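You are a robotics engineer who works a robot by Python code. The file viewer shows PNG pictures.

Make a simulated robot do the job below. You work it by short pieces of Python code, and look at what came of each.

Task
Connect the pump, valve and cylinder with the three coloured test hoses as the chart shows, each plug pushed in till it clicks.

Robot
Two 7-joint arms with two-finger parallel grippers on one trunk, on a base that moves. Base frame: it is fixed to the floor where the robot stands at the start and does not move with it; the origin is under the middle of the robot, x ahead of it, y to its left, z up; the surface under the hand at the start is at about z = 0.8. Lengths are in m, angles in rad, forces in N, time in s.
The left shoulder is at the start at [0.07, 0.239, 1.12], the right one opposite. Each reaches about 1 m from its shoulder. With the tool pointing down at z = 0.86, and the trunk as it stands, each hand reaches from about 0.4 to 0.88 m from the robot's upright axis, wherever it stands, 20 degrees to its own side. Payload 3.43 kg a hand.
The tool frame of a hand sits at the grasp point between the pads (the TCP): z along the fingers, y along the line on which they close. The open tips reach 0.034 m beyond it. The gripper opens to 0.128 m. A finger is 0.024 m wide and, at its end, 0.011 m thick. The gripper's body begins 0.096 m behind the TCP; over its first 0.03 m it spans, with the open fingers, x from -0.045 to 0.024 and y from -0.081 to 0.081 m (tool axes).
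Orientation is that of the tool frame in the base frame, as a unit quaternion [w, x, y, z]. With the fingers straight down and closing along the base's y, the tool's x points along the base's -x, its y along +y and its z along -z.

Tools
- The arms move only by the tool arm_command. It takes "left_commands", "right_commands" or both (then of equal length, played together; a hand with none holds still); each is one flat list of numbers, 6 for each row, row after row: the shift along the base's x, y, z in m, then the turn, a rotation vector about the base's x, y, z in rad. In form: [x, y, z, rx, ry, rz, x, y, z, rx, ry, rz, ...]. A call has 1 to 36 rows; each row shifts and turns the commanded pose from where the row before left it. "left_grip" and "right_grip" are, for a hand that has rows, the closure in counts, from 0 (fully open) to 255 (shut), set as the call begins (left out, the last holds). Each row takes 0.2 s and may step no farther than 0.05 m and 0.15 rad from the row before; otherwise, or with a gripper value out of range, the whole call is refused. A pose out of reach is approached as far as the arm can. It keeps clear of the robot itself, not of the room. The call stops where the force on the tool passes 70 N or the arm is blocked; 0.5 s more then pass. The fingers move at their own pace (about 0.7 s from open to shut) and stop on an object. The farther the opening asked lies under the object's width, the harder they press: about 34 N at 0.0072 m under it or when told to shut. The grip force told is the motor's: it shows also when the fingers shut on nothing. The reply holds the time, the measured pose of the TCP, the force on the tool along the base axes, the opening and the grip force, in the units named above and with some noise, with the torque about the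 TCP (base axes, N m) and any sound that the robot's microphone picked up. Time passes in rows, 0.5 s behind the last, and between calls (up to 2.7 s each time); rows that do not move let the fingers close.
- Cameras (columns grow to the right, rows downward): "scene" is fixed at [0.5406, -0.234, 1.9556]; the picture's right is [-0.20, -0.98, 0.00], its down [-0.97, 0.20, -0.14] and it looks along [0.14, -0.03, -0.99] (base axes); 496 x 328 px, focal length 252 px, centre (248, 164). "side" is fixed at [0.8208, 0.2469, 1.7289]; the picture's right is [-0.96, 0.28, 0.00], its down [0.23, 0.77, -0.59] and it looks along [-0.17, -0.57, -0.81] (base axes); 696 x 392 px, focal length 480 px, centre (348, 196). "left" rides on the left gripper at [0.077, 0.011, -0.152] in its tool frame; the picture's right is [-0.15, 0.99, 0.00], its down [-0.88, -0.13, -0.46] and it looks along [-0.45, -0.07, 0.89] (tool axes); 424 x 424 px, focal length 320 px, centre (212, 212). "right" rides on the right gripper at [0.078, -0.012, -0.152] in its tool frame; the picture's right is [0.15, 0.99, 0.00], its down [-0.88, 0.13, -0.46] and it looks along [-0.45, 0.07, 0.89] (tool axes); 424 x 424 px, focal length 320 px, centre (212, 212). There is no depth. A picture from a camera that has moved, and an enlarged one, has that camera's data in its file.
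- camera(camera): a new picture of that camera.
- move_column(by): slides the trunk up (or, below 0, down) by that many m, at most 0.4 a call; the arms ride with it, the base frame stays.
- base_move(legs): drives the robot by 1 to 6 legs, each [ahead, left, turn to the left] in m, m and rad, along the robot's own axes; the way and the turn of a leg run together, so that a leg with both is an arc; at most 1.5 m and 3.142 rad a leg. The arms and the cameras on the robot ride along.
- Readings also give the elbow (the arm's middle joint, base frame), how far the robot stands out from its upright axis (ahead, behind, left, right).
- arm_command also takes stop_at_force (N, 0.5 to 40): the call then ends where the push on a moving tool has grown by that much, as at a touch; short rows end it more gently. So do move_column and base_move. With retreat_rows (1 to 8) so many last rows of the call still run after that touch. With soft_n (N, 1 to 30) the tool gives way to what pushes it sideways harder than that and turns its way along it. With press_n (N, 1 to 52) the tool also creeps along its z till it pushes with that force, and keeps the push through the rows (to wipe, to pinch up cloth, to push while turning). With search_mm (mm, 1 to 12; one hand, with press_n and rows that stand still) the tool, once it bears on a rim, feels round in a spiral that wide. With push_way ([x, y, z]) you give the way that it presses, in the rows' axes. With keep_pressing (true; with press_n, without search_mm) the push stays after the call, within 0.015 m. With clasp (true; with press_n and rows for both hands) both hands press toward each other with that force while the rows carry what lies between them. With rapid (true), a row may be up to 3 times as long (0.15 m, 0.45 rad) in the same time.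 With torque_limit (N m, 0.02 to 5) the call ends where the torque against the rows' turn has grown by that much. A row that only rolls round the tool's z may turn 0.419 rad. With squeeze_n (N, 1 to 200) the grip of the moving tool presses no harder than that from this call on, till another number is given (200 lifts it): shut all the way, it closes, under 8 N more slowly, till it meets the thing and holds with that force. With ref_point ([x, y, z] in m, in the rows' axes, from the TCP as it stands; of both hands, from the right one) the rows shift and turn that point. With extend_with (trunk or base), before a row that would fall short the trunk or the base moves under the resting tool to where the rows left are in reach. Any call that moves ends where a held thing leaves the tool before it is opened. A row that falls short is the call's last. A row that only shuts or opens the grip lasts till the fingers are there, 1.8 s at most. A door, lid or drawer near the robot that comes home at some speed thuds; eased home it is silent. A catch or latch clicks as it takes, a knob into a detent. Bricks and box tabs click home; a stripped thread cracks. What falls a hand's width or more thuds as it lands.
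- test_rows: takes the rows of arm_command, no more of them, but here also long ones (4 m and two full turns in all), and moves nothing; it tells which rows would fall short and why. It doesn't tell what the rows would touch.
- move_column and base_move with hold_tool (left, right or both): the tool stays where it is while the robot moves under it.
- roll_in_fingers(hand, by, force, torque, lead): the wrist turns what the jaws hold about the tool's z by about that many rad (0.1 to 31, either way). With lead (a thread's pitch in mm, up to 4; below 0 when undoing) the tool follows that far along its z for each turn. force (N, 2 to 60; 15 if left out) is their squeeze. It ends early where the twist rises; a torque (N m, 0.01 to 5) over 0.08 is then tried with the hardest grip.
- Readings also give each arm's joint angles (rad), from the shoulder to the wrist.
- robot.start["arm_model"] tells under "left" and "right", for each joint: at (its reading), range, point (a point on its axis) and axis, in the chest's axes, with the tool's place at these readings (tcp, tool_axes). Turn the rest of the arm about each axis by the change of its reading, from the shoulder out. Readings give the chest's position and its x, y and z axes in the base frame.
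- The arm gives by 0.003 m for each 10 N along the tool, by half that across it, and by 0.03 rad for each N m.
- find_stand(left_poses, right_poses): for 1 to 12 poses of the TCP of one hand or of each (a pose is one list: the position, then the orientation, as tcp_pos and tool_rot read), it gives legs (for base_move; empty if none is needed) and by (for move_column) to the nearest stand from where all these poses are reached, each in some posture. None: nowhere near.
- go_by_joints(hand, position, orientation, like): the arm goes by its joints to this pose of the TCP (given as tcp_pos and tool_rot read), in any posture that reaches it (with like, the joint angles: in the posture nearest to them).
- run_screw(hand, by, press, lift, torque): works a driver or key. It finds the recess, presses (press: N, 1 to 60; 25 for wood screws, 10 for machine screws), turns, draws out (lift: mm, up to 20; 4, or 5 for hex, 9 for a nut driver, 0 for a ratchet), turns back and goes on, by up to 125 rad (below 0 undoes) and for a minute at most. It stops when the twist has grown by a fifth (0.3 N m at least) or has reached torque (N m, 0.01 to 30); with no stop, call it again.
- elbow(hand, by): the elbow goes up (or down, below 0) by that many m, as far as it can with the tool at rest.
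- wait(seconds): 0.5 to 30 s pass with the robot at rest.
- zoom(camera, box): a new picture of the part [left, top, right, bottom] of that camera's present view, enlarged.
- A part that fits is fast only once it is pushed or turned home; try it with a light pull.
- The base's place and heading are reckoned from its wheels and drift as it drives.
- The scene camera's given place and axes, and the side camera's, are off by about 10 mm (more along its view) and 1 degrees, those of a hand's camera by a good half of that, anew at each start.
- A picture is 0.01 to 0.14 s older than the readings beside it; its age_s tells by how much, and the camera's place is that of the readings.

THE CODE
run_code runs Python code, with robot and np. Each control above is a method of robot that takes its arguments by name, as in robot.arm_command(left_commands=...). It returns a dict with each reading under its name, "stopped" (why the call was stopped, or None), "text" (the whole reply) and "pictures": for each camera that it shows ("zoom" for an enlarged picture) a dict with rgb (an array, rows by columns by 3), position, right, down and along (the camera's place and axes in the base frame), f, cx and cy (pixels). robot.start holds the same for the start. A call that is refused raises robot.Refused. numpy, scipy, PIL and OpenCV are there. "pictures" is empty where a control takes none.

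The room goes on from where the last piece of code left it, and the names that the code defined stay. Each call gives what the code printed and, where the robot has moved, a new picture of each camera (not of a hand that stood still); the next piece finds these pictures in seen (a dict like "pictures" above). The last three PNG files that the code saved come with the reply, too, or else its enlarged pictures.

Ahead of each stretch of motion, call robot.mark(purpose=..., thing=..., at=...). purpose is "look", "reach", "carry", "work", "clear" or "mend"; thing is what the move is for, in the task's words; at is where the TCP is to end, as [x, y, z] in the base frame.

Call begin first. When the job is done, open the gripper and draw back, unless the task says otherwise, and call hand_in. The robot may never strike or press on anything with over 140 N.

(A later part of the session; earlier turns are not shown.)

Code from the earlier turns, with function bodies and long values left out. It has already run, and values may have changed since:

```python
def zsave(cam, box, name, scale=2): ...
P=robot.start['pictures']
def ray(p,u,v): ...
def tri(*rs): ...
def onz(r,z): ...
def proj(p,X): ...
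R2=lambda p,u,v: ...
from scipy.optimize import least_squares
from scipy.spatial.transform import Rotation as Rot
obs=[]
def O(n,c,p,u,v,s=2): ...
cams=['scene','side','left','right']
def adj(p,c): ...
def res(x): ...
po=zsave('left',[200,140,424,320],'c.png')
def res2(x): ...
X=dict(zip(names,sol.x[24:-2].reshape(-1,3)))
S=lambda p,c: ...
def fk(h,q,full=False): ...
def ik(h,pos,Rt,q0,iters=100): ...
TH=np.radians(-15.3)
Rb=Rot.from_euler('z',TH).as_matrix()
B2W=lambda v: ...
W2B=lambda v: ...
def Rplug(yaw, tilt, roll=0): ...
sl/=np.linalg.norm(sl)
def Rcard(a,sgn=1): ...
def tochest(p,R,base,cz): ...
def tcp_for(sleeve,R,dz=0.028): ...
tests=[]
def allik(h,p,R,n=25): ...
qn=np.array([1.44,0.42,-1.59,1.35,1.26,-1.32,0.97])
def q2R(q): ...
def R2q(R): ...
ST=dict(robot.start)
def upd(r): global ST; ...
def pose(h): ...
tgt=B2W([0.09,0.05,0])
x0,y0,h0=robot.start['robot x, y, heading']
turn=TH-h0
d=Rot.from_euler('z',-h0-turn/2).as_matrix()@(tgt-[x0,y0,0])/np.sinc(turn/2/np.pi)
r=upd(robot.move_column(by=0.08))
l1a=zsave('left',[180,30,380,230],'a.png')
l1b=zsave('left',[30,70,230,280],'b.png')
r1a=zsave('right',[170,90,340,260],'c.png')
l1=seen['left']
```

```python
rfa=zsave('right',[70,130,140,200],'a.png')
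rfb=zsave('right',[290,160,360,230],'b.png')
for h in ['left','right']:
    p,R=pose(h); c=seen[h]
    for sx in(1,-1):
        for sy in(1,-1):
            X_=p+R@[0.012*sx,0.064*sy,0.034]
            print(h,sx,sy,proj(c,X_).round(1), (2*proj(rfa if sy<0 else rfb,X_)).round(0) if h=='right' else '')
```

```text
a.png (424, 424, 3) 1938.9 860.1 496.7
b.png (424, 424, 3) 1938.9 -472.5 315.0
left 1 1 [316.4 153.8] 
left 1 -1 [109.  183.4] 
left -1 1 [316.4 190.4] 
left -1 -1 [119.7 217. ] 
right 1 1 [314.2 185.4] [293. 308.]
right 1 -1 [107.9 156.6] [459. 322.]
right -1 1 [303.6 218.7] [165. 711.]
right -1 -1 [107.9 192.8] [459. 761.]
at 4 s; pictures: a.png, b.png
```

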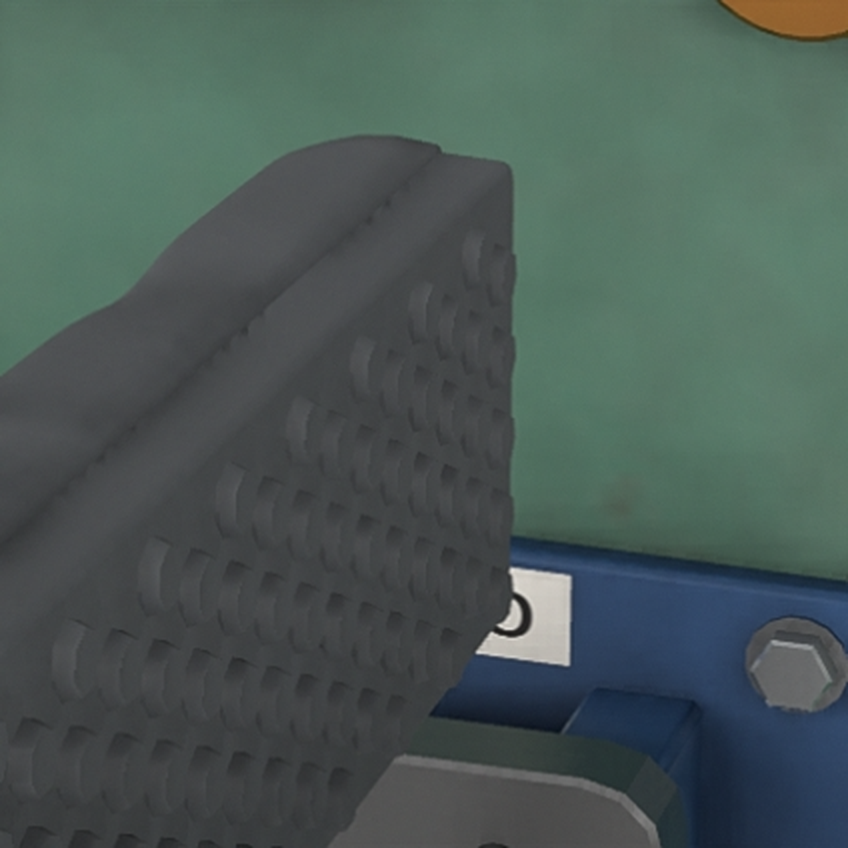

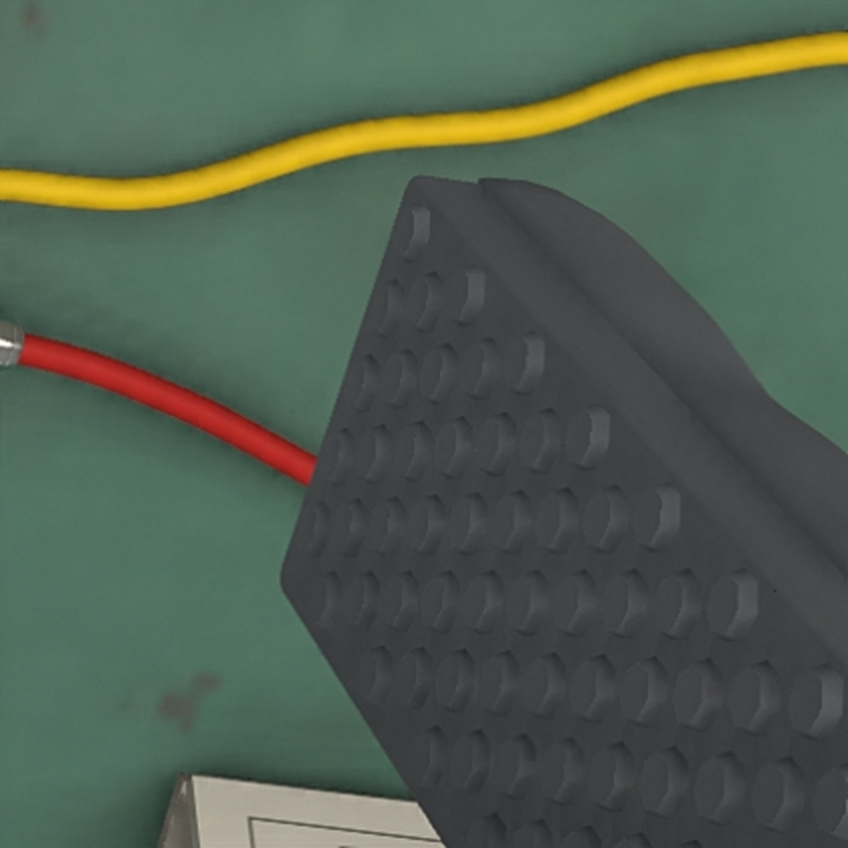

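```python
def camR(p): 
    M=np.c_[p['right'],p['down'],p['along']]; U,_,Vt=np.linalg.svd(M); return U@Vt
HE={}
for h in['left','right']:
    Ts=[];Rs=[]
    for st,c in[(robot.start,P[h]),(ST,seen[h])]:
        p=np.array(st[h+'_tcp_pos']);R=q2R(st[h+'_tool_rot'])
        Ts.append(R.T@(c['position']-p));Rs.append(R.T@camR(c))
    HE[h]=(np.mean(Ts,0),Rot.from_matrix(Rs).mean().as_matrix()); print(h,np.round(Ts,4),HE[h][1].T.round(4))
OB=[]  # name, cam, shot, normalized xy, weight(sigma in rad), cam pos, camR
SH={}
def AO(n,c,shot,p,u,v,s=2,sig=None):
    key=(c,shot)
    if key not in SH: SH[key]=(np.array(p['position']),camR(p))
    OB.append((n,key,np.array([(u/s-p['cx'])/p['f'],(v/s-p['cy'])/p['f']]),sig if sig else max(1.2/p['f'],0.0008)))
for n,c,p,u,v in obs:
    if n.endswith('f') and len(n)==3: continue
    AO(n,c,0,p,u,v,1)
for n,u,v in[('yL',175,114),('rL',478,233),('cBL',652,290)]: AO(n,'left',1,l1a,u,v)
for n,u,v in[('rR',213,119),('cBR',408,247),('cTR',354,794),('gear1',60,559)]: AO(n,'left',1,l1b,u,v)
AO('knob','left',1,l1,312.5,248.5,1)
for n,u,v in[('bR',211,129),('yR',222,314),('rR',545,479),('cBR',677,668)]: AO(n,'right',1,r1a,u,v)
FT={'left':[],'right':[]}
def AF(h,p,u,v,sx,y,s=2): FT[h].append((sx,y,np.array([(u/s-p['cx'])/p['f'],(v/s-p['cy'])/p['f']])))
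AF('right',rfa,512,162,1,-0.0639);AF('right',rfa,512,605,-1,-0.0639);AF('right',rfb,411,175,1,0.0639);AF('right',rfb,278,585,-1,0.0639)
AF('left',po,458,137,1,0.064);AF('left',po,458,266,-1,0.064);AF('left',l1b,372,451,1,-0.064);AF('left',l1b,409,578,-1,-0.064)
PORTS=['OUT','P','A','B','CAP','ROD']
EXTRA=[]
def bundle(verbose=True):
    global BA
    names=sorted({o[0] for o in OB}); shots=[k for k in SH if k[0] in('left','right')]
    nN=len(names); nS=len(shots)
    def unpack(x):
        return dict(C=dict(zip(cams,x[:24].reshape(4,6))),base=x[24:27],zt=x[27],zp=x[28],fg=x[29:32],S=dict(zip(shots,x[32:32+6*nS].reshape(-1,6))),X=dict(zip(names,x[32+6*nS:].reshape(-1,3))))
    def campose(b,key):
        t,R=SH[key]; c=b['C'][key[0]]
        t=t+R@c[:3]; R=R@Rot.from_rotvec(c[3:]).as_matrix()
        if key in b['S']:
            s=b['S'][key]; t=t+s[:3]; R=Rot.from_rotvec(s[3:]).as_matrix()@R
            if key[1]==0:
                Rz=Rot.from_euler('z',b['base'][2]).as_matrix(); t=Rz@t+[b['base'][0],b['base'][1],0]; R=Rz@R
        return t,R
    def f(x):
        b=unpack(x); r=[]; cp={k:campose(b,k) for k in SH}; Xs=b['X']
        for n,key,xy,sig in OB:
            t,R=cp[key]; v=R.T@(Xs[n]-t); r+=list((v[:2]/v[2]-xy)/sig)
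        for h in FT:
            t,R=HE[h]; c=b['C'][h]; t=t+R@c[:3]; R=R@Rot.from_rotvec(c[3:]).as_matrix()
            for sx,y,xy in FT[h]:
                v=R.T@(np.array([sx*(0.012+b['fg'][0]),y+np.sign(y)*b['fg'][1],0.034+b['fg'][2]])-t); r+=list((v[:2]/v[2]-xy)/0.002)
        r+=list(b['fg']/[0.001,0.0006,0.001])
        for i,c in enumerate(cams):
            s=1 if i<2 else 0.55
            r+=list(b['C'][c][:3]/(0.01*s))+list(b['C'][c][3:]/(0.017*s))
        r+=list(b['base']/[0.003,0.003,0.006])
        for k in shots: r+=list(b['S'][k]/([0.0005]*3+[0.0015]*3))
        zt,zp=b['zt'],b['zp']
        for n in ['tFR','tBR','vbl']: r.append((Xs[n][2]-zt)/0.0015)
        for n in ['cBL','cBR']: r.append((Xs[n][2]-zt-0.003)/0.0015)
        for n in ['rL','yL','bL','rR','yR','bR']: r.append((Xs[n][2]-zt-0.0105)/0.0007)
        for n in PORTS: r.append((Xs[n][2]-zp)/0.002)
        r.append((Xs['cTL'][2]-Xs['cTR'][2])/0.001)
        for e in EXTRA: r+=list(np.atleast_1d(e(b)))
        return np.array(r)
    old=globals().get('BA')
    x0=np.zeros(32+6*nS+3*nN); x0[27]=0.797;x0[28]=0.86
    if old is not None:
        x0[:24]=np.ravel([old['C'][c] for c in cams]); x0[24:27]=old['base']
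    for i,n in enumerate(names):
        if old is not None and n in old['X']: v=old['X'][n]
        elif n in X: v=X[n]
        else:
            rs=[]
            for o in OB:
                if o[0]==n:
                    t,R=SH[o[1]]; c=old['C'][o[1][0]]; t=t+R@c[:3]; R=R@Rot.from_rotvec(c[3:]).as_matrix()
                    d=R@np.r_[o[2],1]; rs.append((t,d/np.linalg.norm(d)))
            v=tri(*rs)[0]
        x0[32+6*nS+3*i:32+6*nS+3*i+3]=v
    s=least_squares(f,x0,loss='soft_l1',x_scale=0.001,max_nfev=60)
    BA=unpack(s.x); BA['cov']=np.linalg.pinv(s.jac.T@s.jac); sd=unpack(np.sqrt(np.diag(BA['cov']))); BA['sd']=sd
    r=f(s.x)
    if verbose:
        for c in cams: print(c,BA['C'][c].round(4),sd['C'][c].round(4))
        print('base',BA['base'].round(4),'zt',round(BA['zt'],4),round(sd['zt'],4),'zp',round(BA['zp'],4),'fg',BA['fg'].round(4),'cost',round(s.cost,1))
        print('bad',[(o[0],o[1],r[2*i:2*i+2].round(1).tolist()) for i,o in enumerate(OB) if np.abs(r[2*i:2*i+2]).max()>2])
    return BA
def cor(p,c):
    R=camR(p); k=BA['C'][c]; q=dict(p); q['position']=p['position']+R@k[:3]; R=R@Rot.from_rotvec(k[3:]).as_matrix()
    q['right'],q['down'],q['along']=R.T; return q
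import time; t0=time.time(); bundle(); print(time.time()-t0)
for n in BA['X']: print(n,W2B(BA['X'][n]).round(4),BA['sd']['X'][n].round(4))
```

```text
left [[ 0.0772  0.0104 -0.1507]
 [ 0.0771  0.0103 -0.1519]] [[-0.1467  0.9892 -0.0016]
 [-0.8796 -0.1312 -0.4573]
 [-0.4525 -0.0657  0.8893]]
right [[ 0.0777 -0.0123 -0.1528]
 [ 0.0786 -0.0111 -0.1522]] [[ 1.457e-01  9.893e-01 -2.000e-04]
 [-8.806e-01  1.296e-01 -4.559e-01]
 [-4.510e-01  6.660e-02  8.901e-01]]
scene [0.0098 0.0049 0.0103 0.0023 0.0168 0.0233] [0.0058 0.0056 0.0043 0.0055 0.0055 0.0033]
side [ 0.0003  0.0121 -0.007  -0.0048 -0.0082 -0.0026] [0.0052 0.0041 0.0053 0.0032 0.0045 0.0043]
left [-0.0038 -0.     -0.0042 -0.0086 -0.0001 -0.0057] [0.0012 0.0014 0.0021 0.0061 0.0053 0.0027]
right [-0.0019  0.0068  0.0056  0.0008 -0.0057 -0.0055] [0.0016 0.0014 0.002  0.0066 0.0073 0.003 ]
base [0.0006 0.0013 0.0018] zt 0.7934 0.0053 zp 0.8559 fg [-0.0005  0.0001 -0.    ] cost 24.4
bad [('gear1', ('scene', 0), [4.3, 0.9]), ('chBL', ('scene', 0), [0.1, -2.4])]
4.110889196395874
A [ 0.8891 -0.0155  0.857 ] [0.0043 0.0029 0.0056]
B [ 0.8894 -0.0757  0.8564] [0.0042 0.0028 0.0055]
CAP [ 0.8898 -0.1769  0.8554] [0.004  0.003  0.0055]
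OUT [0.8896 0.1723 0.8544] [0.0048 0.0034 0.0055]
P [0.8895 0.0448 0.8566] [0.0044 0.003  0.0055]
ROD [ 0.8897 -0.2883  0.8557] [0.0038 0.0033 0.0055]
bL [ 0.4642 -0.0187  0.8041] [0.0027 0.0025 0.0053]
bR [ 0.4757 -0.4384  0.8038] [0.0024 0.0028 0.0053]
bush [ 0.5    -0.534   0.8136] [0.0036 0.0057 0.0075]
cBL [0.6544 0.2063 0.7965] [0.0037 0.0036 0.0053]
cBR [ 0.6591 -0.219   0.7967] [0.003  0.0027 0.0055]
cTL [0.806  0.2076 1.0587] [0.0041 0.0032 0.0042]
cTR [ 0.8102 -0.2177  1.0591] [0.0031 0.0028 0.0043]
chBL [1.0348 0.1681 0.9973] [0.0062 0.0049 0.009 ]
chTL [1.0351 0.1684 1.2874] [0.006  0.0043 0.0052]
cylFL [ 0.8918 -0.1506  0.8994] [0.004  0.0029 0.0055]
cylFR [ 0.8937 -0.3154  0.8984] [0.0039 0.0035 0.0056]
gear1 [ 0.7688 -0.4047  0.8884] [0.0031 0.0051 0.0063]
knob [0.9154 0.1295 0.9302] [0.0047 0.0031 0.0051]
motor [0.9662 0.1884 0.9893] [0.0051 0.0033 0.0049]
ptfl [0.8926 0.236  0.9156] [0.005  0.0036 0.0052]
rL [0.6171 0.1248 0.8039] [0.0033 0.0031 0.0053]
rR [ 0.5841 -0.2944  0.8039] [0.0027 0.0026 0.0052]
solFL [0.9143 0.0206 0.9479] [0.0045 0.0028 0.0053]
tBR [ 1.0612 -0.9106  0.7934] [0.0052 0.0087 0.0055]
tFR [ 0.4195 -0.9049  0.7935] [0.0051 0.0061 0.0055]
vbl [0.8919 0.0842 0.7929] [0.0047 0.0032 0.0055]
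vtl [0.8933 0.0834 0.8966] [0.0045 0.003  0.0054]
yL [ 0.549  -0.0055  0.804 ] [0.0028 0.0025 0.0053]
yR [ 0.5392 -0.4251  0.8039] [0.0025 0.0029 0.0053]
at 4 s; pictures: none, as the robot has not moved
```

```python
from scipy.spatial.transform import Slerp
def path_rows(h,wps,vmax=0.04,wmax=0.13,blend=0.04,start=None,ease=2.0):
    """wps: list of (pos,R) in the world frame; returns rows (N,6) and poses"""
    p0,Rs0=start if start is not None else pose(h)
    Ps=[np.array(p0)]+[np.array(w[0],float) for w in wps]; Rs=Rot.from_matrix([Rs0]+[w[1] for w in wps])
    seg=[max(np.linalg.norm(Ps[i+1]-Ps[i])/vmax,(Rs[i+1]*Rs[i].inv()).magnitude()/wmax,1e-3) for i in range(len(wps))]
    T=np.r_[0,np.cumsum(seg)]; sl_=Slerp(T,Rs); Ps=np.array(Ps)
    lin=lambda t:(np.array([np.interp(t,T,Ps[:,k]) for k in range(3)]),sl_(np.clip(t,0,T[-1])))
    bl=[0]+[min(blend/vmax,0.45*seg[i],0.45*seg[i+1]) for i in range(len(seg)-1)]+[0]
    def at(t):
        for i in range(1,len(T)-1):
            b=bl[i]
            if b>0 and abs(t-T[i])<b:
                a=(t-T[i]+b)/(2*b)
                pa_,ra=lin(T[i]-b+a*b); pb_,rb=lin(T[i]+a*b)
                return pa_+(pb_-pa_)*a, Rot.from_rotvec((rb*ra.inv()).as_rotvec()*a)*ra
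        return lin(t)
    L=T[-1]; e=min(ease,max(L,1e-3)); N=max(int(np.ceil(L+e)),1)
    tt=np.linspace(0,1,2001); k=min(e/N,0.5) if e>0 else 1e-6
    v=np.minimum(1,np.minimum(tt,1-tt)/k+1e-9); s=np.cumsum(v); s=(s-s[0])/(s[-1]-s[0])
    ts=np.interp(np.linspace(0,1,N+1),tt,s)*L
    ps=[at(t) for t in ts]
    rows=np.array([np.r_[ps[i+1][0]-ps[i][0],(ps[i+1][1]*ps[i][1].inv()).as_rotvec()] for i in range(N)])
    return rows,[(p,R.as_matrix()) for p,R in ps]
def flat(rows): return [float(x) for x in np.ravel(rows)]
def BW(p,R): return (B2W(p),Rb@R)
def show(h):
    p,R=pose(h); print(h,'t',ST['t'],'bench tcp',W2B(p).round(4),'F',W2B(ST[h+'_wrist_force']).round(1),'T',W2B(ST[h+'_wrist_torque']).round(2),'w',ST[h+'_gripper_width'],'gf',ST[h+'_grip_force'],'q',ST[h+'_joint angles'],'stopped',ST['stopped'])
def extra_text(r):
    keys=('t:','left_','right_','trunk travel','robot x','stands out','chest ')
    t=[l for l in r['text'].split('\n') if not l.startswith(keys)]
    if t: print('>>',' | '.join(t))
def run(h,rows,grip=None,**kw):
    a={h+'_commands':flat(rows)}
    if grip is not None: a[h+'_grip']=int(grip)
    r=upd(robot.arm_command(**a,**kw)); show(h); extra_text(r); return r
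def test(h,rows):
    r=robot.test_rows(**{h+'_commands':flat(rows)}); print(len(rows),'rows:',r['text']); return r
def mark(purpose,thing,p): robot.mark(purpose=purpose,thing=thing,at=[round(float(v),4) for v in p])
cnt=lambda w:int(round(255*(1-w/0.128)))
Rz06=Rot.from_euler('z',0.56,degrees=True).as_matrix()
Rc=Rz06@Rcard(35,-1)
edge=np.array([0.8095,0.0,1.058])
gC=edge-0.012*sl
preC=gC-0.075*Rc[:,2]
print(gC,preC)
rows,ps=path_rows('left',[BW(preC+[-0.01,0.0,0.04],Rc),BW(preC,Rc)])
test('left',rows)
rows2,_=path_rows('left',[BW(preC+[-0.01,0.0,0.04],Rc),BW(preC,Rc),BW(gC,Rc),BW(gC+[0,0,0.05],Rc)])
test('left',rows2)
for p,R in ps[::3]: print(W2B(p).round(3),W2B(p+0.034*R[:,2]).round(3),'cam',W2B(p+R@[0.1,0.011,-0.16]).round(3),'wrist',W2B(p-0.236*R[:,2]).round(3))
```

```text
[0.80353777 0.         1.04758598] [0.83364068 0.04331452 1.10090265]
18 rows: left hand would fall short: row 16, 18 (row 16: the arm is stretched; short by 0.019 m and 0.087 rad; no clear posture reaches the last pose from here; it does with the base 0.1 m ahead and 0.0 to the left; it does with the tool turned by [0.035, -0.454, 0.262] rad about the base axes; with extend_with the robot looks for a place from which the rows are in reach)
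21 rows: left hand would fall short: row 16 (row 16: the arm is stretched; short by 0.022 m and 0.087 rad; another posture of the arm reaches the last pose; with extend_with the robot looks for a place from which the rows are in reach)
[ 0.606 -0.027  1.309] [ 0.606 -0.027  1.275] cam [ 0.507 -0.017  1.469] wrist [ 0.607 -0.028  1.545]
[ 0.636 -0.018  1.286] [ 0.632 -0.019  1.253] cam [ 0.555 -0.025  1.457] wrist [ 0.663 -0.012  1.521]
[ 0.679 -0.004  1.253] [ 0.67  -0.007  1.22 ] cam [ 0.636 -0.029  1.435] wrist [0.743 0.021 1.478]
[0.723 0.011 1.219] [0.71  0.003 1.188] cam [ 0.722 -0.019  1.405] wrist [0.813 0.064 1.43 ]
[0.767 0.025 1.185] [0.752 0.012 1.157] cam [0.807 0.004 1.369] wrist [0.869 0.114 1.378]
[0.81  0.039 1.151] [0.796 0.021 1.126] cam [0.885 0.041 1.325] wrist [0.909 0.165 1.325]
[0.834 0.043 1.101] [0.82  0.024 1.077] cam [0.918 0.054 1.27 ] wrist [0.928 0.18  1.269]
at 4 s; pictures: scene, side
```

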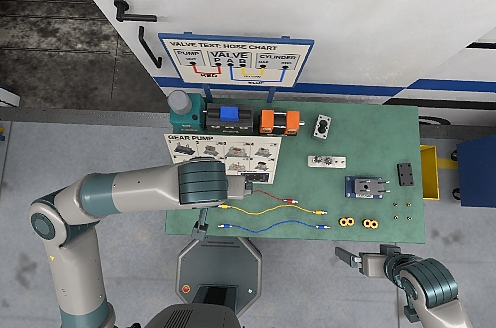

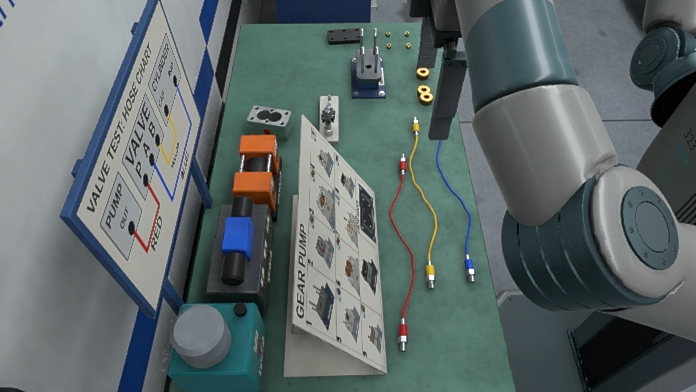

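```python
def Rcard2(a,pitch=0): return Rz06@Rot.from_euler('y',-pitch,degrees=True).as_matrix()@Rcard(a,-1)
for a in[42,47]:
    Rc=Rcard2(a); preC=edge+0.045*sl+[0,0.03,0]
    w=[BW(preC+[-0.04,0.0,0.04],Rcard2(a,12)),BW(preC,Rc)]
    rows,ps=path_rows('left',w); test('left',rows)
    rows2,_=path_rows('left',w+[BW(gC,Rc),BW(gC+[0,0,0.05],Rc),BW(gC+[-0.1,0.5,0.05],Rc)],blend=0); test('left',rows2)
    for p,R in ps[::2]: print(W2B(p).round(3),W2B(p+0.034*R[:,2]).round(3),'cam',W2B(p+R@[0.1,0.011,-0.16]).round(3),'wrist',W2B(p-0.236*R[:,2]).round(3))
```

```text
18 rows: every row is in reach
34 rows: every row is in reach
[ 0.606 -0.027  1.309] [ 0.606 -0.027  1.275] cam [ 0.507 -0.017  1.469] wrist [ 0.607 -0.028  1.545]
[ 0.619 -0.023  1.297] [ 0.617 -0.024  1.263] cam [ 0.528 -0.019  1.462] wrist [ 0.633 -0.017  1.532]
[ 0.645 -0.015  1.273] [ 0.64  -0.019  1.239] cam [ 0.574 -0.022  1.448] wrist [0.682 0.008 1.505]
[ 0.671 -0.007  1.249] [ 0.663 -0.014  1.216] cam [ 0.622 -0.019  1.431] wrist [0.726 0.037 1.474]
[6.970e-01 1.000e-03 1.225e+00] [ 0.687 -0.009  1.194] cam [ 0.671 -0.01   1.412] wrist [0.764 0.07  1.44 ]
[0.723 0.009 1.201] [ 0.712 -0.005  1.172] cam [0.72  0.004 1.39 ] wrist [0.795 0.103 1.405]
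[0.749 0.017 1.177] [ 7.38e-01 -1.00e-03  1.15e+00] cam [0.767 0.023 1.365] wrist [0.819 0.137 1.367]
[0.774 0.025 1.153] [0.766 0.004 1.128] cam [0.811 0.046 1.338] wrist [0.836 0.169 1.329]
[0.808 0.03  1.121] [0.798 0.007 1.098] cam [0.868 0.063 1.297] wrist [0.873 0.189 1.283]
[0.832 0.03  1.097] [0.82  0.007 1.075] cam [0.914 0.064 1.264] wrist [0.917 0.189 1.249]
18 rows: every row is in reach
34 rows: every row is in reach
[ 0.606 -0.027  1.309] [ 0.606 -0.027  1.275] cam [ 0.507 -0.017  1.469] wrist [ 0.607 -0.028  1.545]
[ 0.619 -0.023  1.297] [ 0.617 -0.024  1.263] cam [ 0.529 -0.019  1.463] wrist [ 0.634 -0.016  1.532]
[ 0.645 -0.015  1.273] [ 0.64  -0.019  1.24 ] cam [ 0.575 -0.019  1.449] wrist [0.684 0.012 1.504]
[ 0.671 -0.007  1.249] [ 0.663 -0.015  1.217] cam [ 0.624 -0.013  1.432] wrist [0.729 0.044 1.472]
[6.970e-01 1.000e-03 1.225e+00] [ 0.687 -0.011  1.195] cam [ 0.673 -0.002  1.413] wrist [0.767 0.079 1.436]
[0.723 0.009 1.201] [ 0.712 -0.007  1.173] cam [0.722 0.014 1.39 ] wrist [0.797 0.115 1.398]
[0.748 0.017 1.177] [ 0.738 -0.003  1.151] cam [0.768 0.035 1.364] wrist [0.819 0.15  1.358]
[0.774 0.025 1.154] [0.765 0.002 1.13 ] cam [0.81  0.06  1.336] wrist [0.834 0.183 1.318]
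[0.807 0.03  1.122] [0.799 0.005 1.1  ] cam [0.866 0.079 1.294] wrist [0.867 0.203 1.271]
[0.832 0.03  1.097] [0.821 0.005 1.077] cam [0.912 0.08  1.261] wrist [0.91  0.203 1.237]
at 4 s; pictures: scene, side
```

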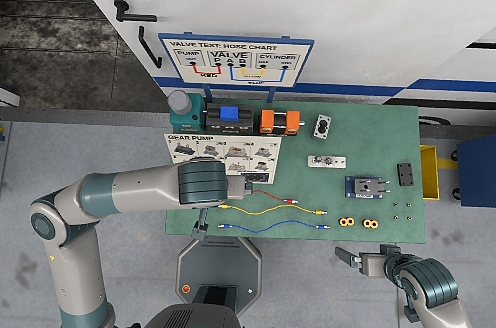

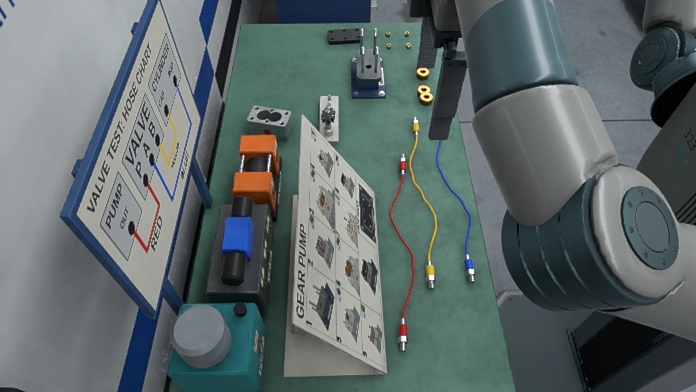

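```python
Rc=Rcard2(44); preC=edge+0.045*sl+[0,0.03,0]
w=[BW(preC+[-0.04,0.0,0.04],Rcard2(44,12)),BW(preC,Rc)]
rows,ps=path_rows('left',w)
mark('reach','gear pump card that stands before the ports',B2W(gC))
r=run('left',rows,grip=cnt(0.04))
print(r['text'])
```

```text
left t 8.1 bench tcp [0.8336 0.031  1.0984] F [ 0.7 -0.  -0.5] T [-0.01 -0.02  0.  ] w 0.0403 gf 0.0 q [1.635, 0.08, -1.578, 0.454, -0.641, 1.677, -0.897] stopped None
>> left joints allow a turn about the tool's z of: [2.094, -4.014]
t: 8.1
left_tcp_pos: [0.8122, -0.1901, 1.0984]
left_tool_rot: [-0.433, -0.623, 0.651, -0.031]
left_wrist_force: [0.7, -0.2, -0.5]
left_wrist_torque: [-0.02, -0.02, 0.0]
left_gripper_width: 0.0403
left_grip_force: 0.0
left_joint angles: [1.635, 0.08, -1.578, 0.454, -0.641, 1.677, -0.897]
left_elbow: [0.6401, 0.1215, 1.2303]
right_tcp_pos: [0.3115, -0.5407, 1.2166]
right_tool_rot: [-0.001, 0.133, 0.991, 0.001]
right_wrist_force: [0.0, -0.3, 0.2]
right_wrist_torque: [-0.01, 0.02, -0.01]
right_gripper_width: 0.1278
right_grip_force: 0.1
right_joint angles: [0.295, 2.243, -0.08, 2.08, 2.258, -1.48, 0.347]
right_elbow: [-0.0325, -0.5395, 1.464]
left joints allow a turn about the tool's z of: [2.094, -4.014]
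trunk travel left (down, up): [-0.68, 0.26]
robot x, y, heading: [0.0987, 0.0225, -0.267]
stands out: [0.887, 0.299, 0.311, 0.663]
chest position: [0.1021, 0.0195, 1.2013]
chest axes: [[0.9645, -0.2641, -0.0035], [0.2641, 0.9645, 0.0014], [0.003, -0.0023, 1.0]]
at 8 s; pictures: scene, left, side
```

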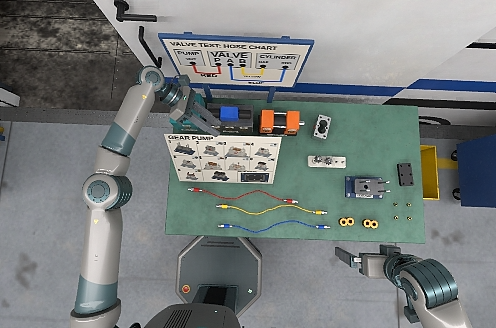

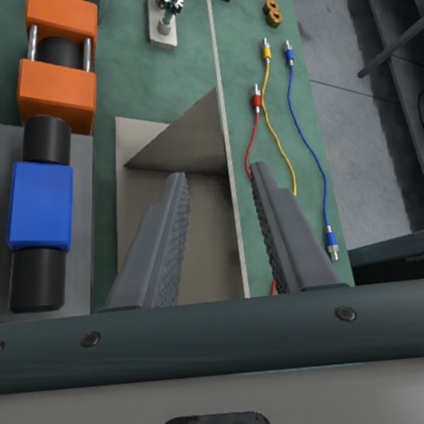

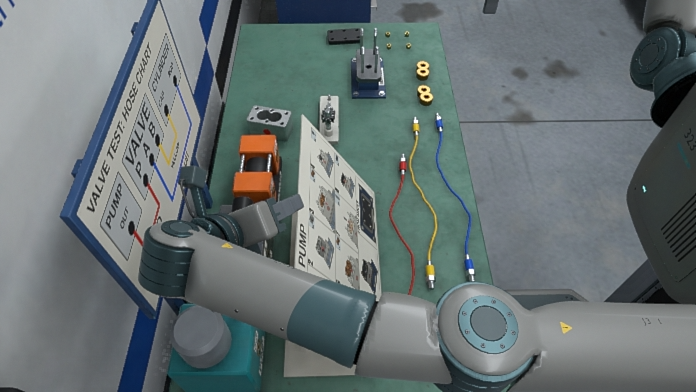

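```python
l2=seen['left']; l2a=zsave('left',[100,0,350,300],'a.png')
c=cor(l2a,'left'); p,R=pose('left')
for u in [-0.2,-0.1,0,0.05]:
    X_=B2W([0.808-u*0.01,u,1.059]); print(u,(2*proj(c,X_)).round(0), (R.T@(X_-p)).round(4))
for sy in(1,-1): print((2*proj(c,p+R@[0.0115,0.02*sy,0.034])).round(0))
```

```text
a.png (424, 424, 3) 452.4 193.6 299.6
-0.2 [350. -57.] [0.1334 0.0023 0.194 ]
-0.1 [381. 206.] [0.0614 0.0025 0.1246]
0 [420. 534.] [-0.0106  0.0027  0.0552]
0.05 [444. 731.] [-0.0466  0.0028  0.0205]
[488. 471.]
[309. 495.]
at 8 s; pictures: a.png
```

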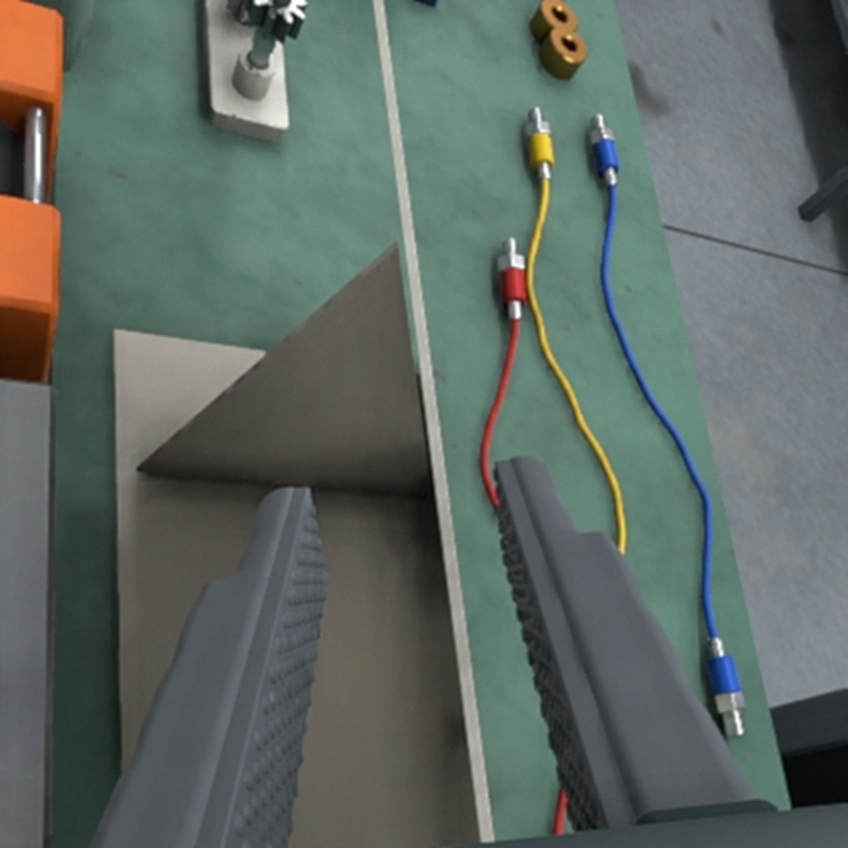

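```python
for n,u,v in[('yR',541,150),('bR',605,156),('rR',514,285),('bL',723,677)]: AO(n,'left',2,l2a,u,v)
gC2=gC+0.007*Rc[:,1]
rows,ps=path_rows('left',[BW(gC2,Rc)],vmax=0.02)
r=run('left',rows)
r=run('left',np.zeros((2,6)),grip=255)
print(r['text'])
```

```text
left t 10.5 bench tcp [ 7.950e-01 -9.000e-04  1.051e+00] F [0.8 0.6 0. ] T [ 0.04 -0.02 -0.01] w 0.0403 gf 0.0 q [1.593, 0.204, -1.623, 0.85, -0.632, 1.417, -0.789] stopped None
>> left joints allow a turn about the tool's z of: [2.269, -4.189]
left t 11.2 bench tcp [7.9500e-01 4.0000e-04 1.0525e+00] F [0.5 0.  0.1] T [ 0.01  0.11 -0.02] w 0.0029 gf 34.1 q [1.595, 0.208, -1.623, 0.857, -0.635, 1.412, -0.787] stopped None
>> left joints allow a turn about the tool's z of: [2.269, -4.189]
t: 11.2
left_tcp_pos: [0.7669, -0.2094, 1.0525]
left_tool_rot: [-0.43, -0.624, 0.652, -0.032]
left_wrist_force: [0.5, -0.1, 0.1]
left_mean force: [0.27, 0.12, -0.09]
left_wrist_torque: [0.04, 0.1, -0.02]
left_gripper_width: 0.0029
left_grip_force: 34.1
left_joint angles: [1.595, 0.208, -1.623, 0.857, -0.635, 1.412, -0.787]
left_elbow: [0.6533, 0.1766, 1.2083]
right_tcp_pos: [0.3112, -0.5413, 1.2154]
right_tool_rot: [-0.001, 0.133, 0.991, 0.001]
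right_wrist_force: [0.5, 0.4, 0.7]
right_mean force: [-0.05, -0.24, 0.2]
right_wrist_torque: [0.0, 0.0, 0.0]
right_gripper_width: 0.1278
right_grip_force: 0.3
right_joint angles: [0.295, 2.244, -0.08, 2.077, 2.26, -1.482, 0.344]
right_elbow: [-0.0298, -0.5398, 1.4627]
left joints allow a turn about the tool's z of: [2.269, -4.189]
trunk travel left (down, up): [-0.68, 0.26]
robot x, y, heading: [0.0988, 0.0225, -0.267]
stands out: [0.849, 0.299, 0.37, 0.663]
chest position: [0.1017, 0.0198, 1.1988]
chest axes: [[0.9645, -0.2642, -0.0036], [0.2642, 0.9645, 0.0015], [0.0031, -0.0024, 1.0]]
at 11 s; pictures: scene, left, side
```

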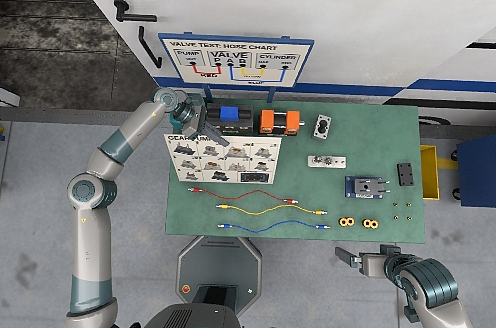

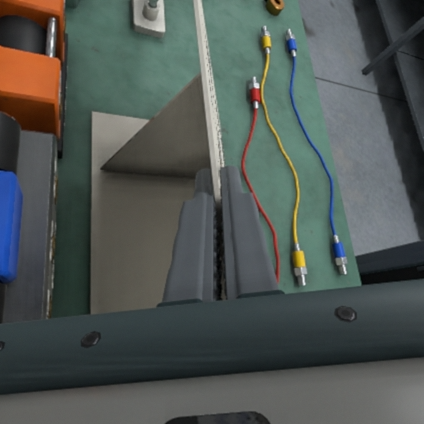

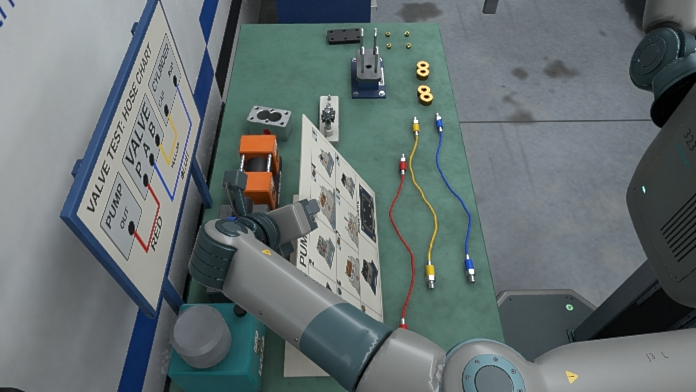

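```python
card_home=pose('left'); l3=seen['left']; l3a=zsave('left',[70,0,370,300],'l3.png')
import os; os.remove('l3.png')
mark('carry','gear pump card, lifted out of the way of the ports',B2W([0.66,0.56,1.10]))
rows=np.zeros((6,6)); rows[:,2]=[0.002,0.003,0.005,0.005,0.005,0.005]; 
r=run('left',rows,stop_at_force=12)
print(r['text'])
```

```text
l3.png (424, 424, 3) 452.4 200.7 299.6
left t 13.1 bench tcp [ 7.9290e-01 -2.0000e-04  1.0756e+00] F [ 0.2  0.3 -1.8] T [ 0.02 -0.17  0.01] w 0.0029 gf 34.0 q [1.625, 0.208, -1.613, 0.86, -0.632, 1.431, -0.761] stopped None
>> left joints allow a turn about the tool's z of: [2.269, -4.189]
t: 13.1
left_tcp_pos: [0.7648, -0.2094, 1.0756]
left_tool_rot: [-0.43, -0.622, 0.654, -0.032]
left_wrist_force: [0.3, 0.2, -1.8]
left_wrist_torque: [-0.03, -0.17, 0.01]
left_gripper_width: 0.0029
left_grip_force: 34.0
left_joint angles: [1.625, 0.208, -1.613, 0.86, -0.632, 1.431, -0.761]
left_elbow: [0.6568, 0.1785, 1.2225]
right_tcp_pos: [0.3113, -0.5413, 1.2154]
right_tool_rot: [-0.001, 0.133, 0.991, 0.001]
right_wrist_force: [-0.3, 0.3, 0.1]
right_wrist_torque: [0.05, -0.04, 0.02]
right_gripper_width: 0.1278
right_grip_force: 0.1
right_joint angles: [0.295, 2.244, -0.08, 2.077, 2.26, -1.482, 0.344]
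right_elbow: [-0.0298, -0.5398, 1.4627]
left joints allow a turn about the tool's z of: [2.269, -4.189]
trunk travel left (down, up): [-0.68, 0.26]
robot x, y, heading: [0.0988, 0.0225, -0.267]
stands out: [0.849, 0.299, 0.369, 0.663]
chest position: [0.1019, 0.0197, 1.1988]
chest axes: [[0.9645, -0.2642, -0.0038], [0.2642, 0.9645, 0.0015], [0.0032, -0.0025, 1.0]]
at 13 s; pictures: scene, left, side, 042_zoom.png
```

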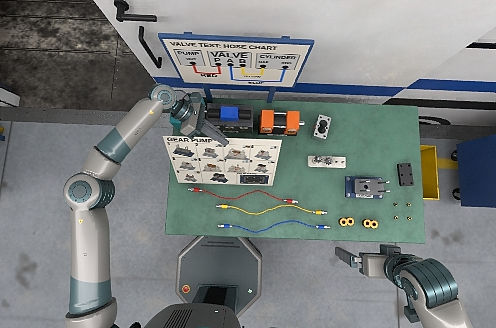

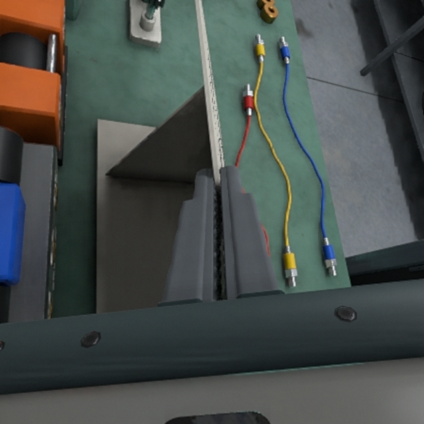

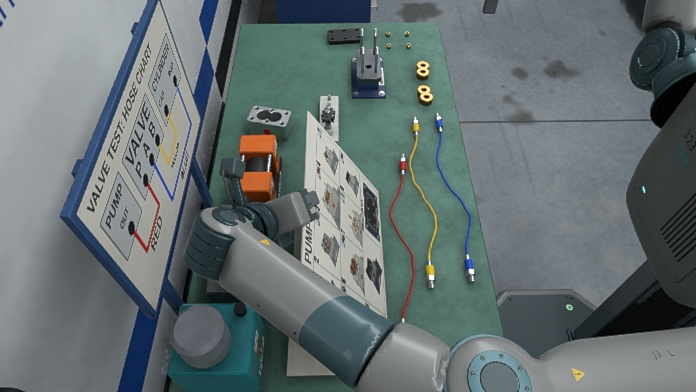

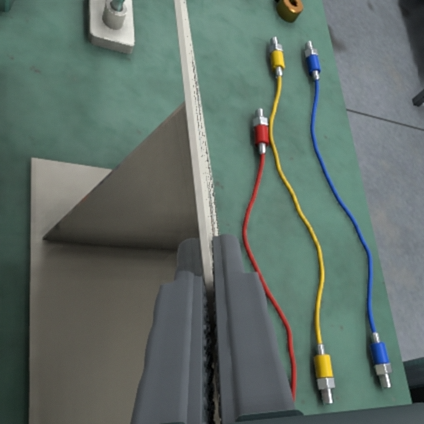

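```python
l4a=zsave('left',[70,0,370,300],'a.png')
s4=zsave('scene',[155,115,295,200],'b.png')
s5=zsave('side',[260,95,420,392],'c.png')
p,R=pose('left'); p0,R0_=card_home
for n in['cTL','cTR','cBL','cBR']:
    Xn=p+R@R0_.T@(BA['X'][n]-p0); print(n,(2*proj(cor(s4,'scene'),Xn)).round(0),(2*proj(cor(s5,'side'),Xn)).round(0))
```

```text
a.png (424, 424, 3) 452.4 200.7 299.6
b.png (328, 496, 3) 891.2 329.5 187.0
c.png (392, 696, 3) 633.9 358.6 133.3
cTL [ 49. 148.] [570. 586.]
cTR [905. 179.] [599.  28.]
cBL [165. 492.] [822. 726.]
cBR [839. 515.] [790. 242.]
at 13 s; pictures: a.png, b.png, c.png
```

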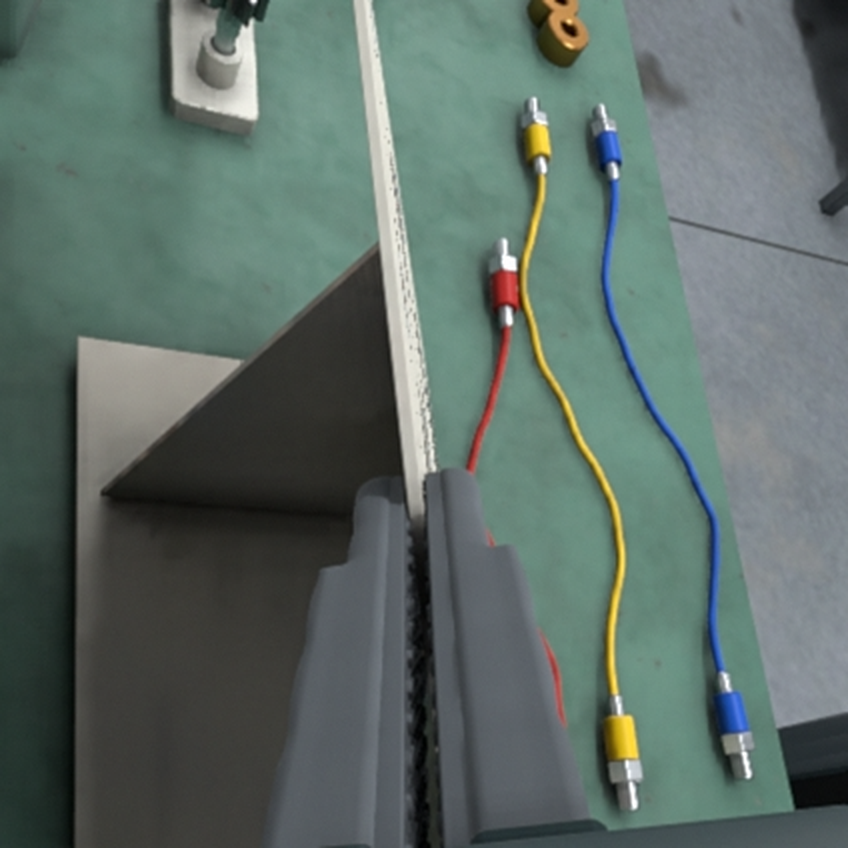

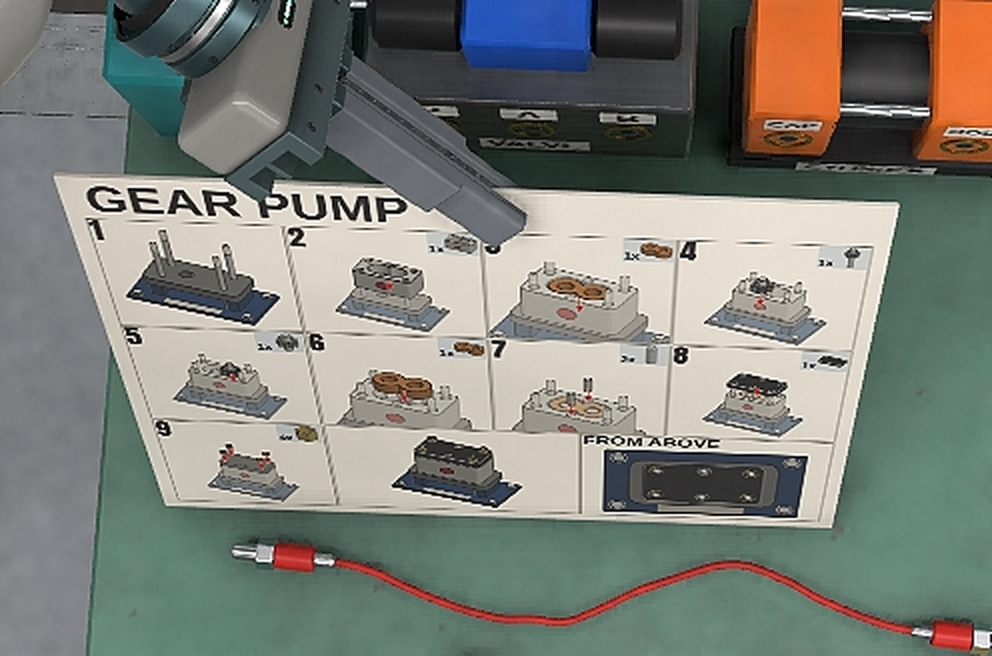

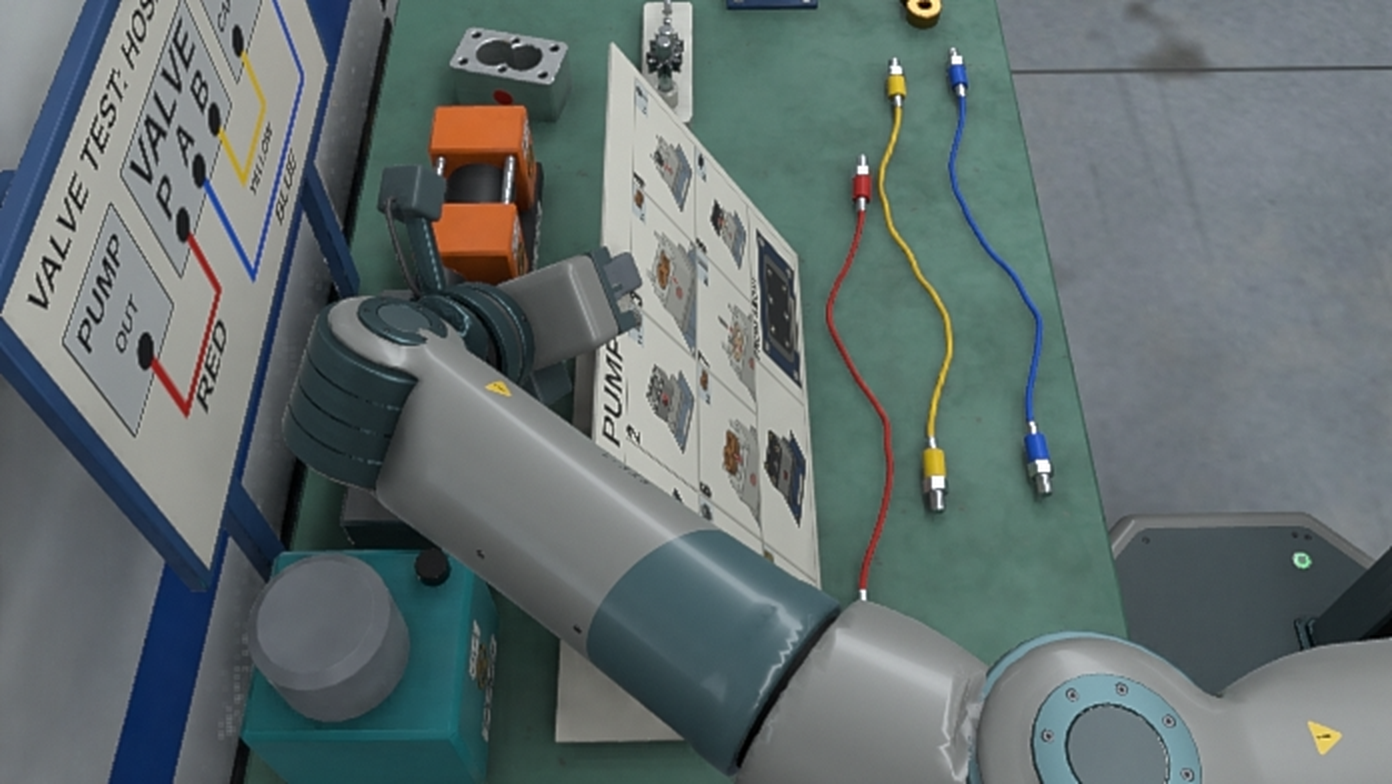

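```python
r=upd(robot.wait(seconds=2)); show('left'); print(r['text'].split('\n')[3:8])
l5a=zsave('left',[70,0,370,300],'a.png')
s6=zsave('scene',[185,110,245,150],'b.png')
import cv2
def shift(a,b,box):
    x0,y0,x1,y1=box
    A=cv2.cvtColor(a['rgb'],cv2.COLOR_RGB2GRAY);B=cv2.cvtColor(b['rgb'],cv2.COLOR_RGB2GRAY)
    m=cv2.matchTemplate(B,A[y0:y1,x0:x1],cv2.TM_CCOEFF_NORMED); _,mx,_,l=cv2.minMaxLoc(m); return l[0]-x0,l[1]-y0,round(mx,3)
print(shift(l4a,l5a,(40,230,75,260)),shift(l4a,l5a,(170,110,200,145)))
```

```text
left t 15.1 bench tcp [ 7.9290e-01 -2.0000e-04  1.0759e+00] F [-0.2  0.4 -2.1] T [ 0.   -0.16  0.01] w 0.0028 gf 33.8 q [1.627, 0.208, -1.613, 0.862, -0.632, 1.429, -0.761] stopped None
['left_wrist_force: [-0.1, 0.4, -2.1]', 'left_mean force: [0.06, 0.13, -2.66]', 'left_wrist_torque: [-0.04, -0.16, 0.01]', 'left_gripper_width: 0.0028', 'left_grip_force: 33.8']
a.png (424, 424, 3) 452.4 200.7 299.6
b.png (328, 496, 3) 2062.7 518.6 442.8
(0, 0, 0.997) (0, 0, 0.999)
at 15 s; pictures: scene, side, a.png, b.png
```

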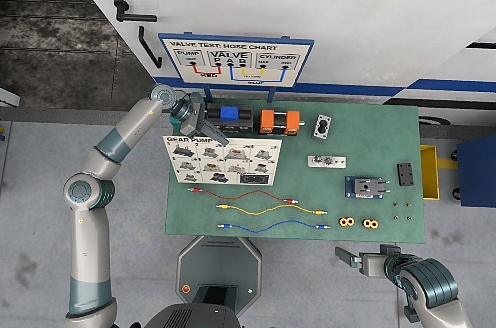

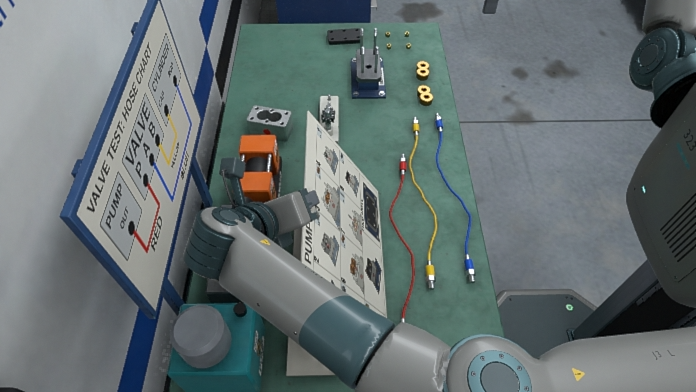

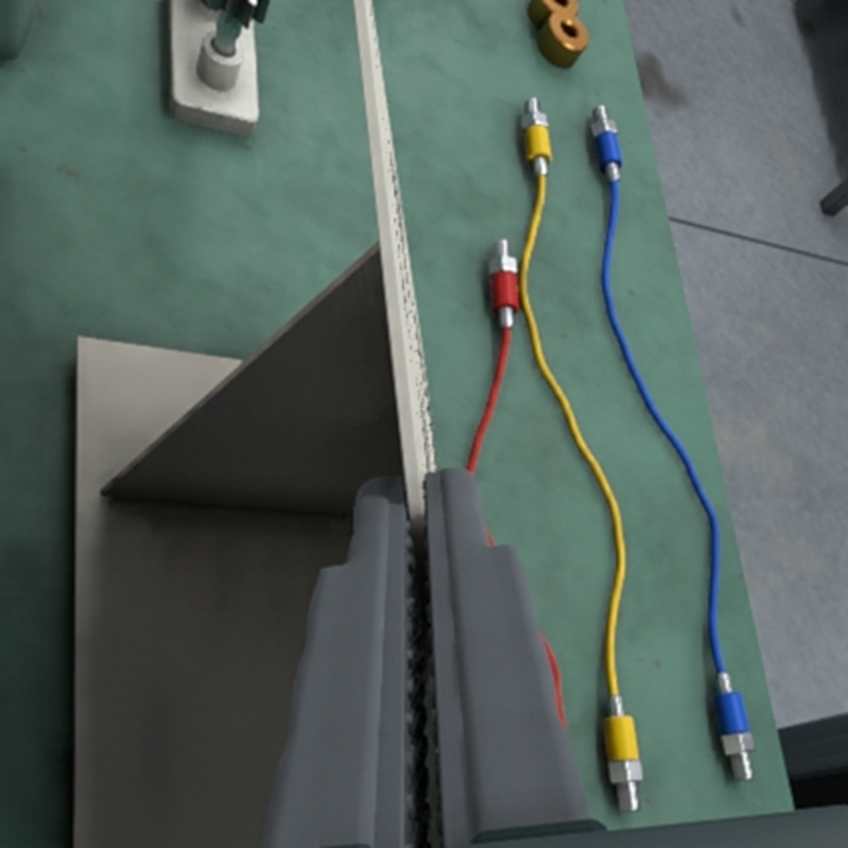

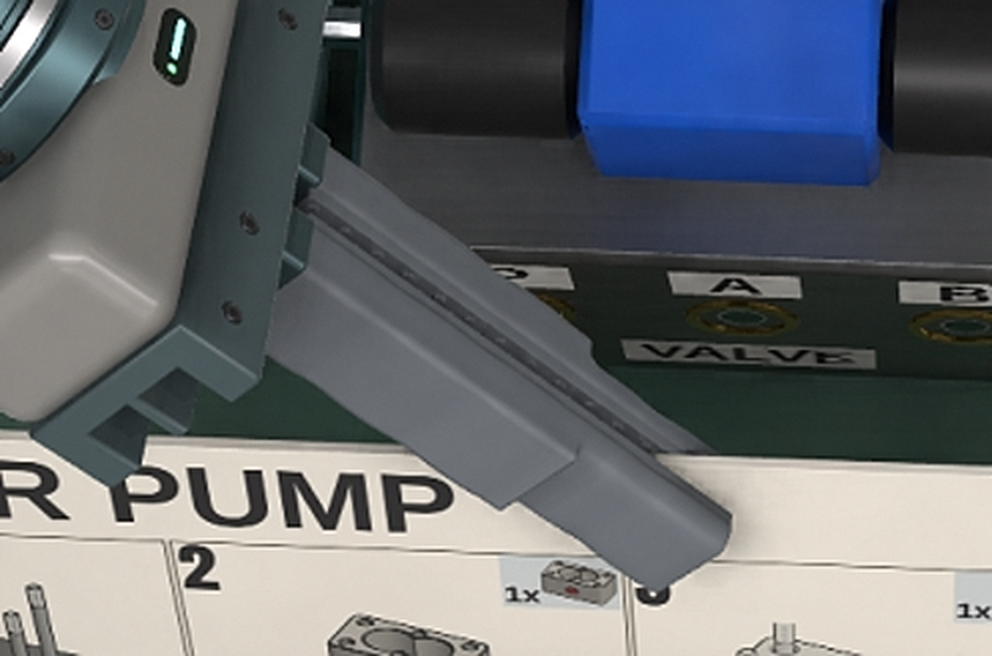

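```python
rows=np.zeros((4,6)); rows[:,2]=[0.002,0.005,0.007,0.004]
r=run('left',rows)
l6a=zsave('left',[70,0,370,300],'a.png')
print(shift(l4a,l6a,(40,230,75,260)),shift(l4a,l6a,(170,110,200,145)))
```

```text
left t 16.6 bench tcp [ 7.9490e-01 -5.0000e-04  1.0939e+00] F [-0.5  0.3 -2.6] T [ 0.02 -0.19 -0.01] w 0.0028 gf 33.5 q [1.648, 0.206, -1.604, 0.857, -0.627, 1.447, -0.744] stopped None
>> left joints allow a turn about the tool's z of: [2.443, -4.189]
a.png (424, 424, 3) 452.4 200.7 299.6
(0, 0, 0.996) (0, 0, 0.996)
at 17 s; pictures: scene, left, side, a.png
```

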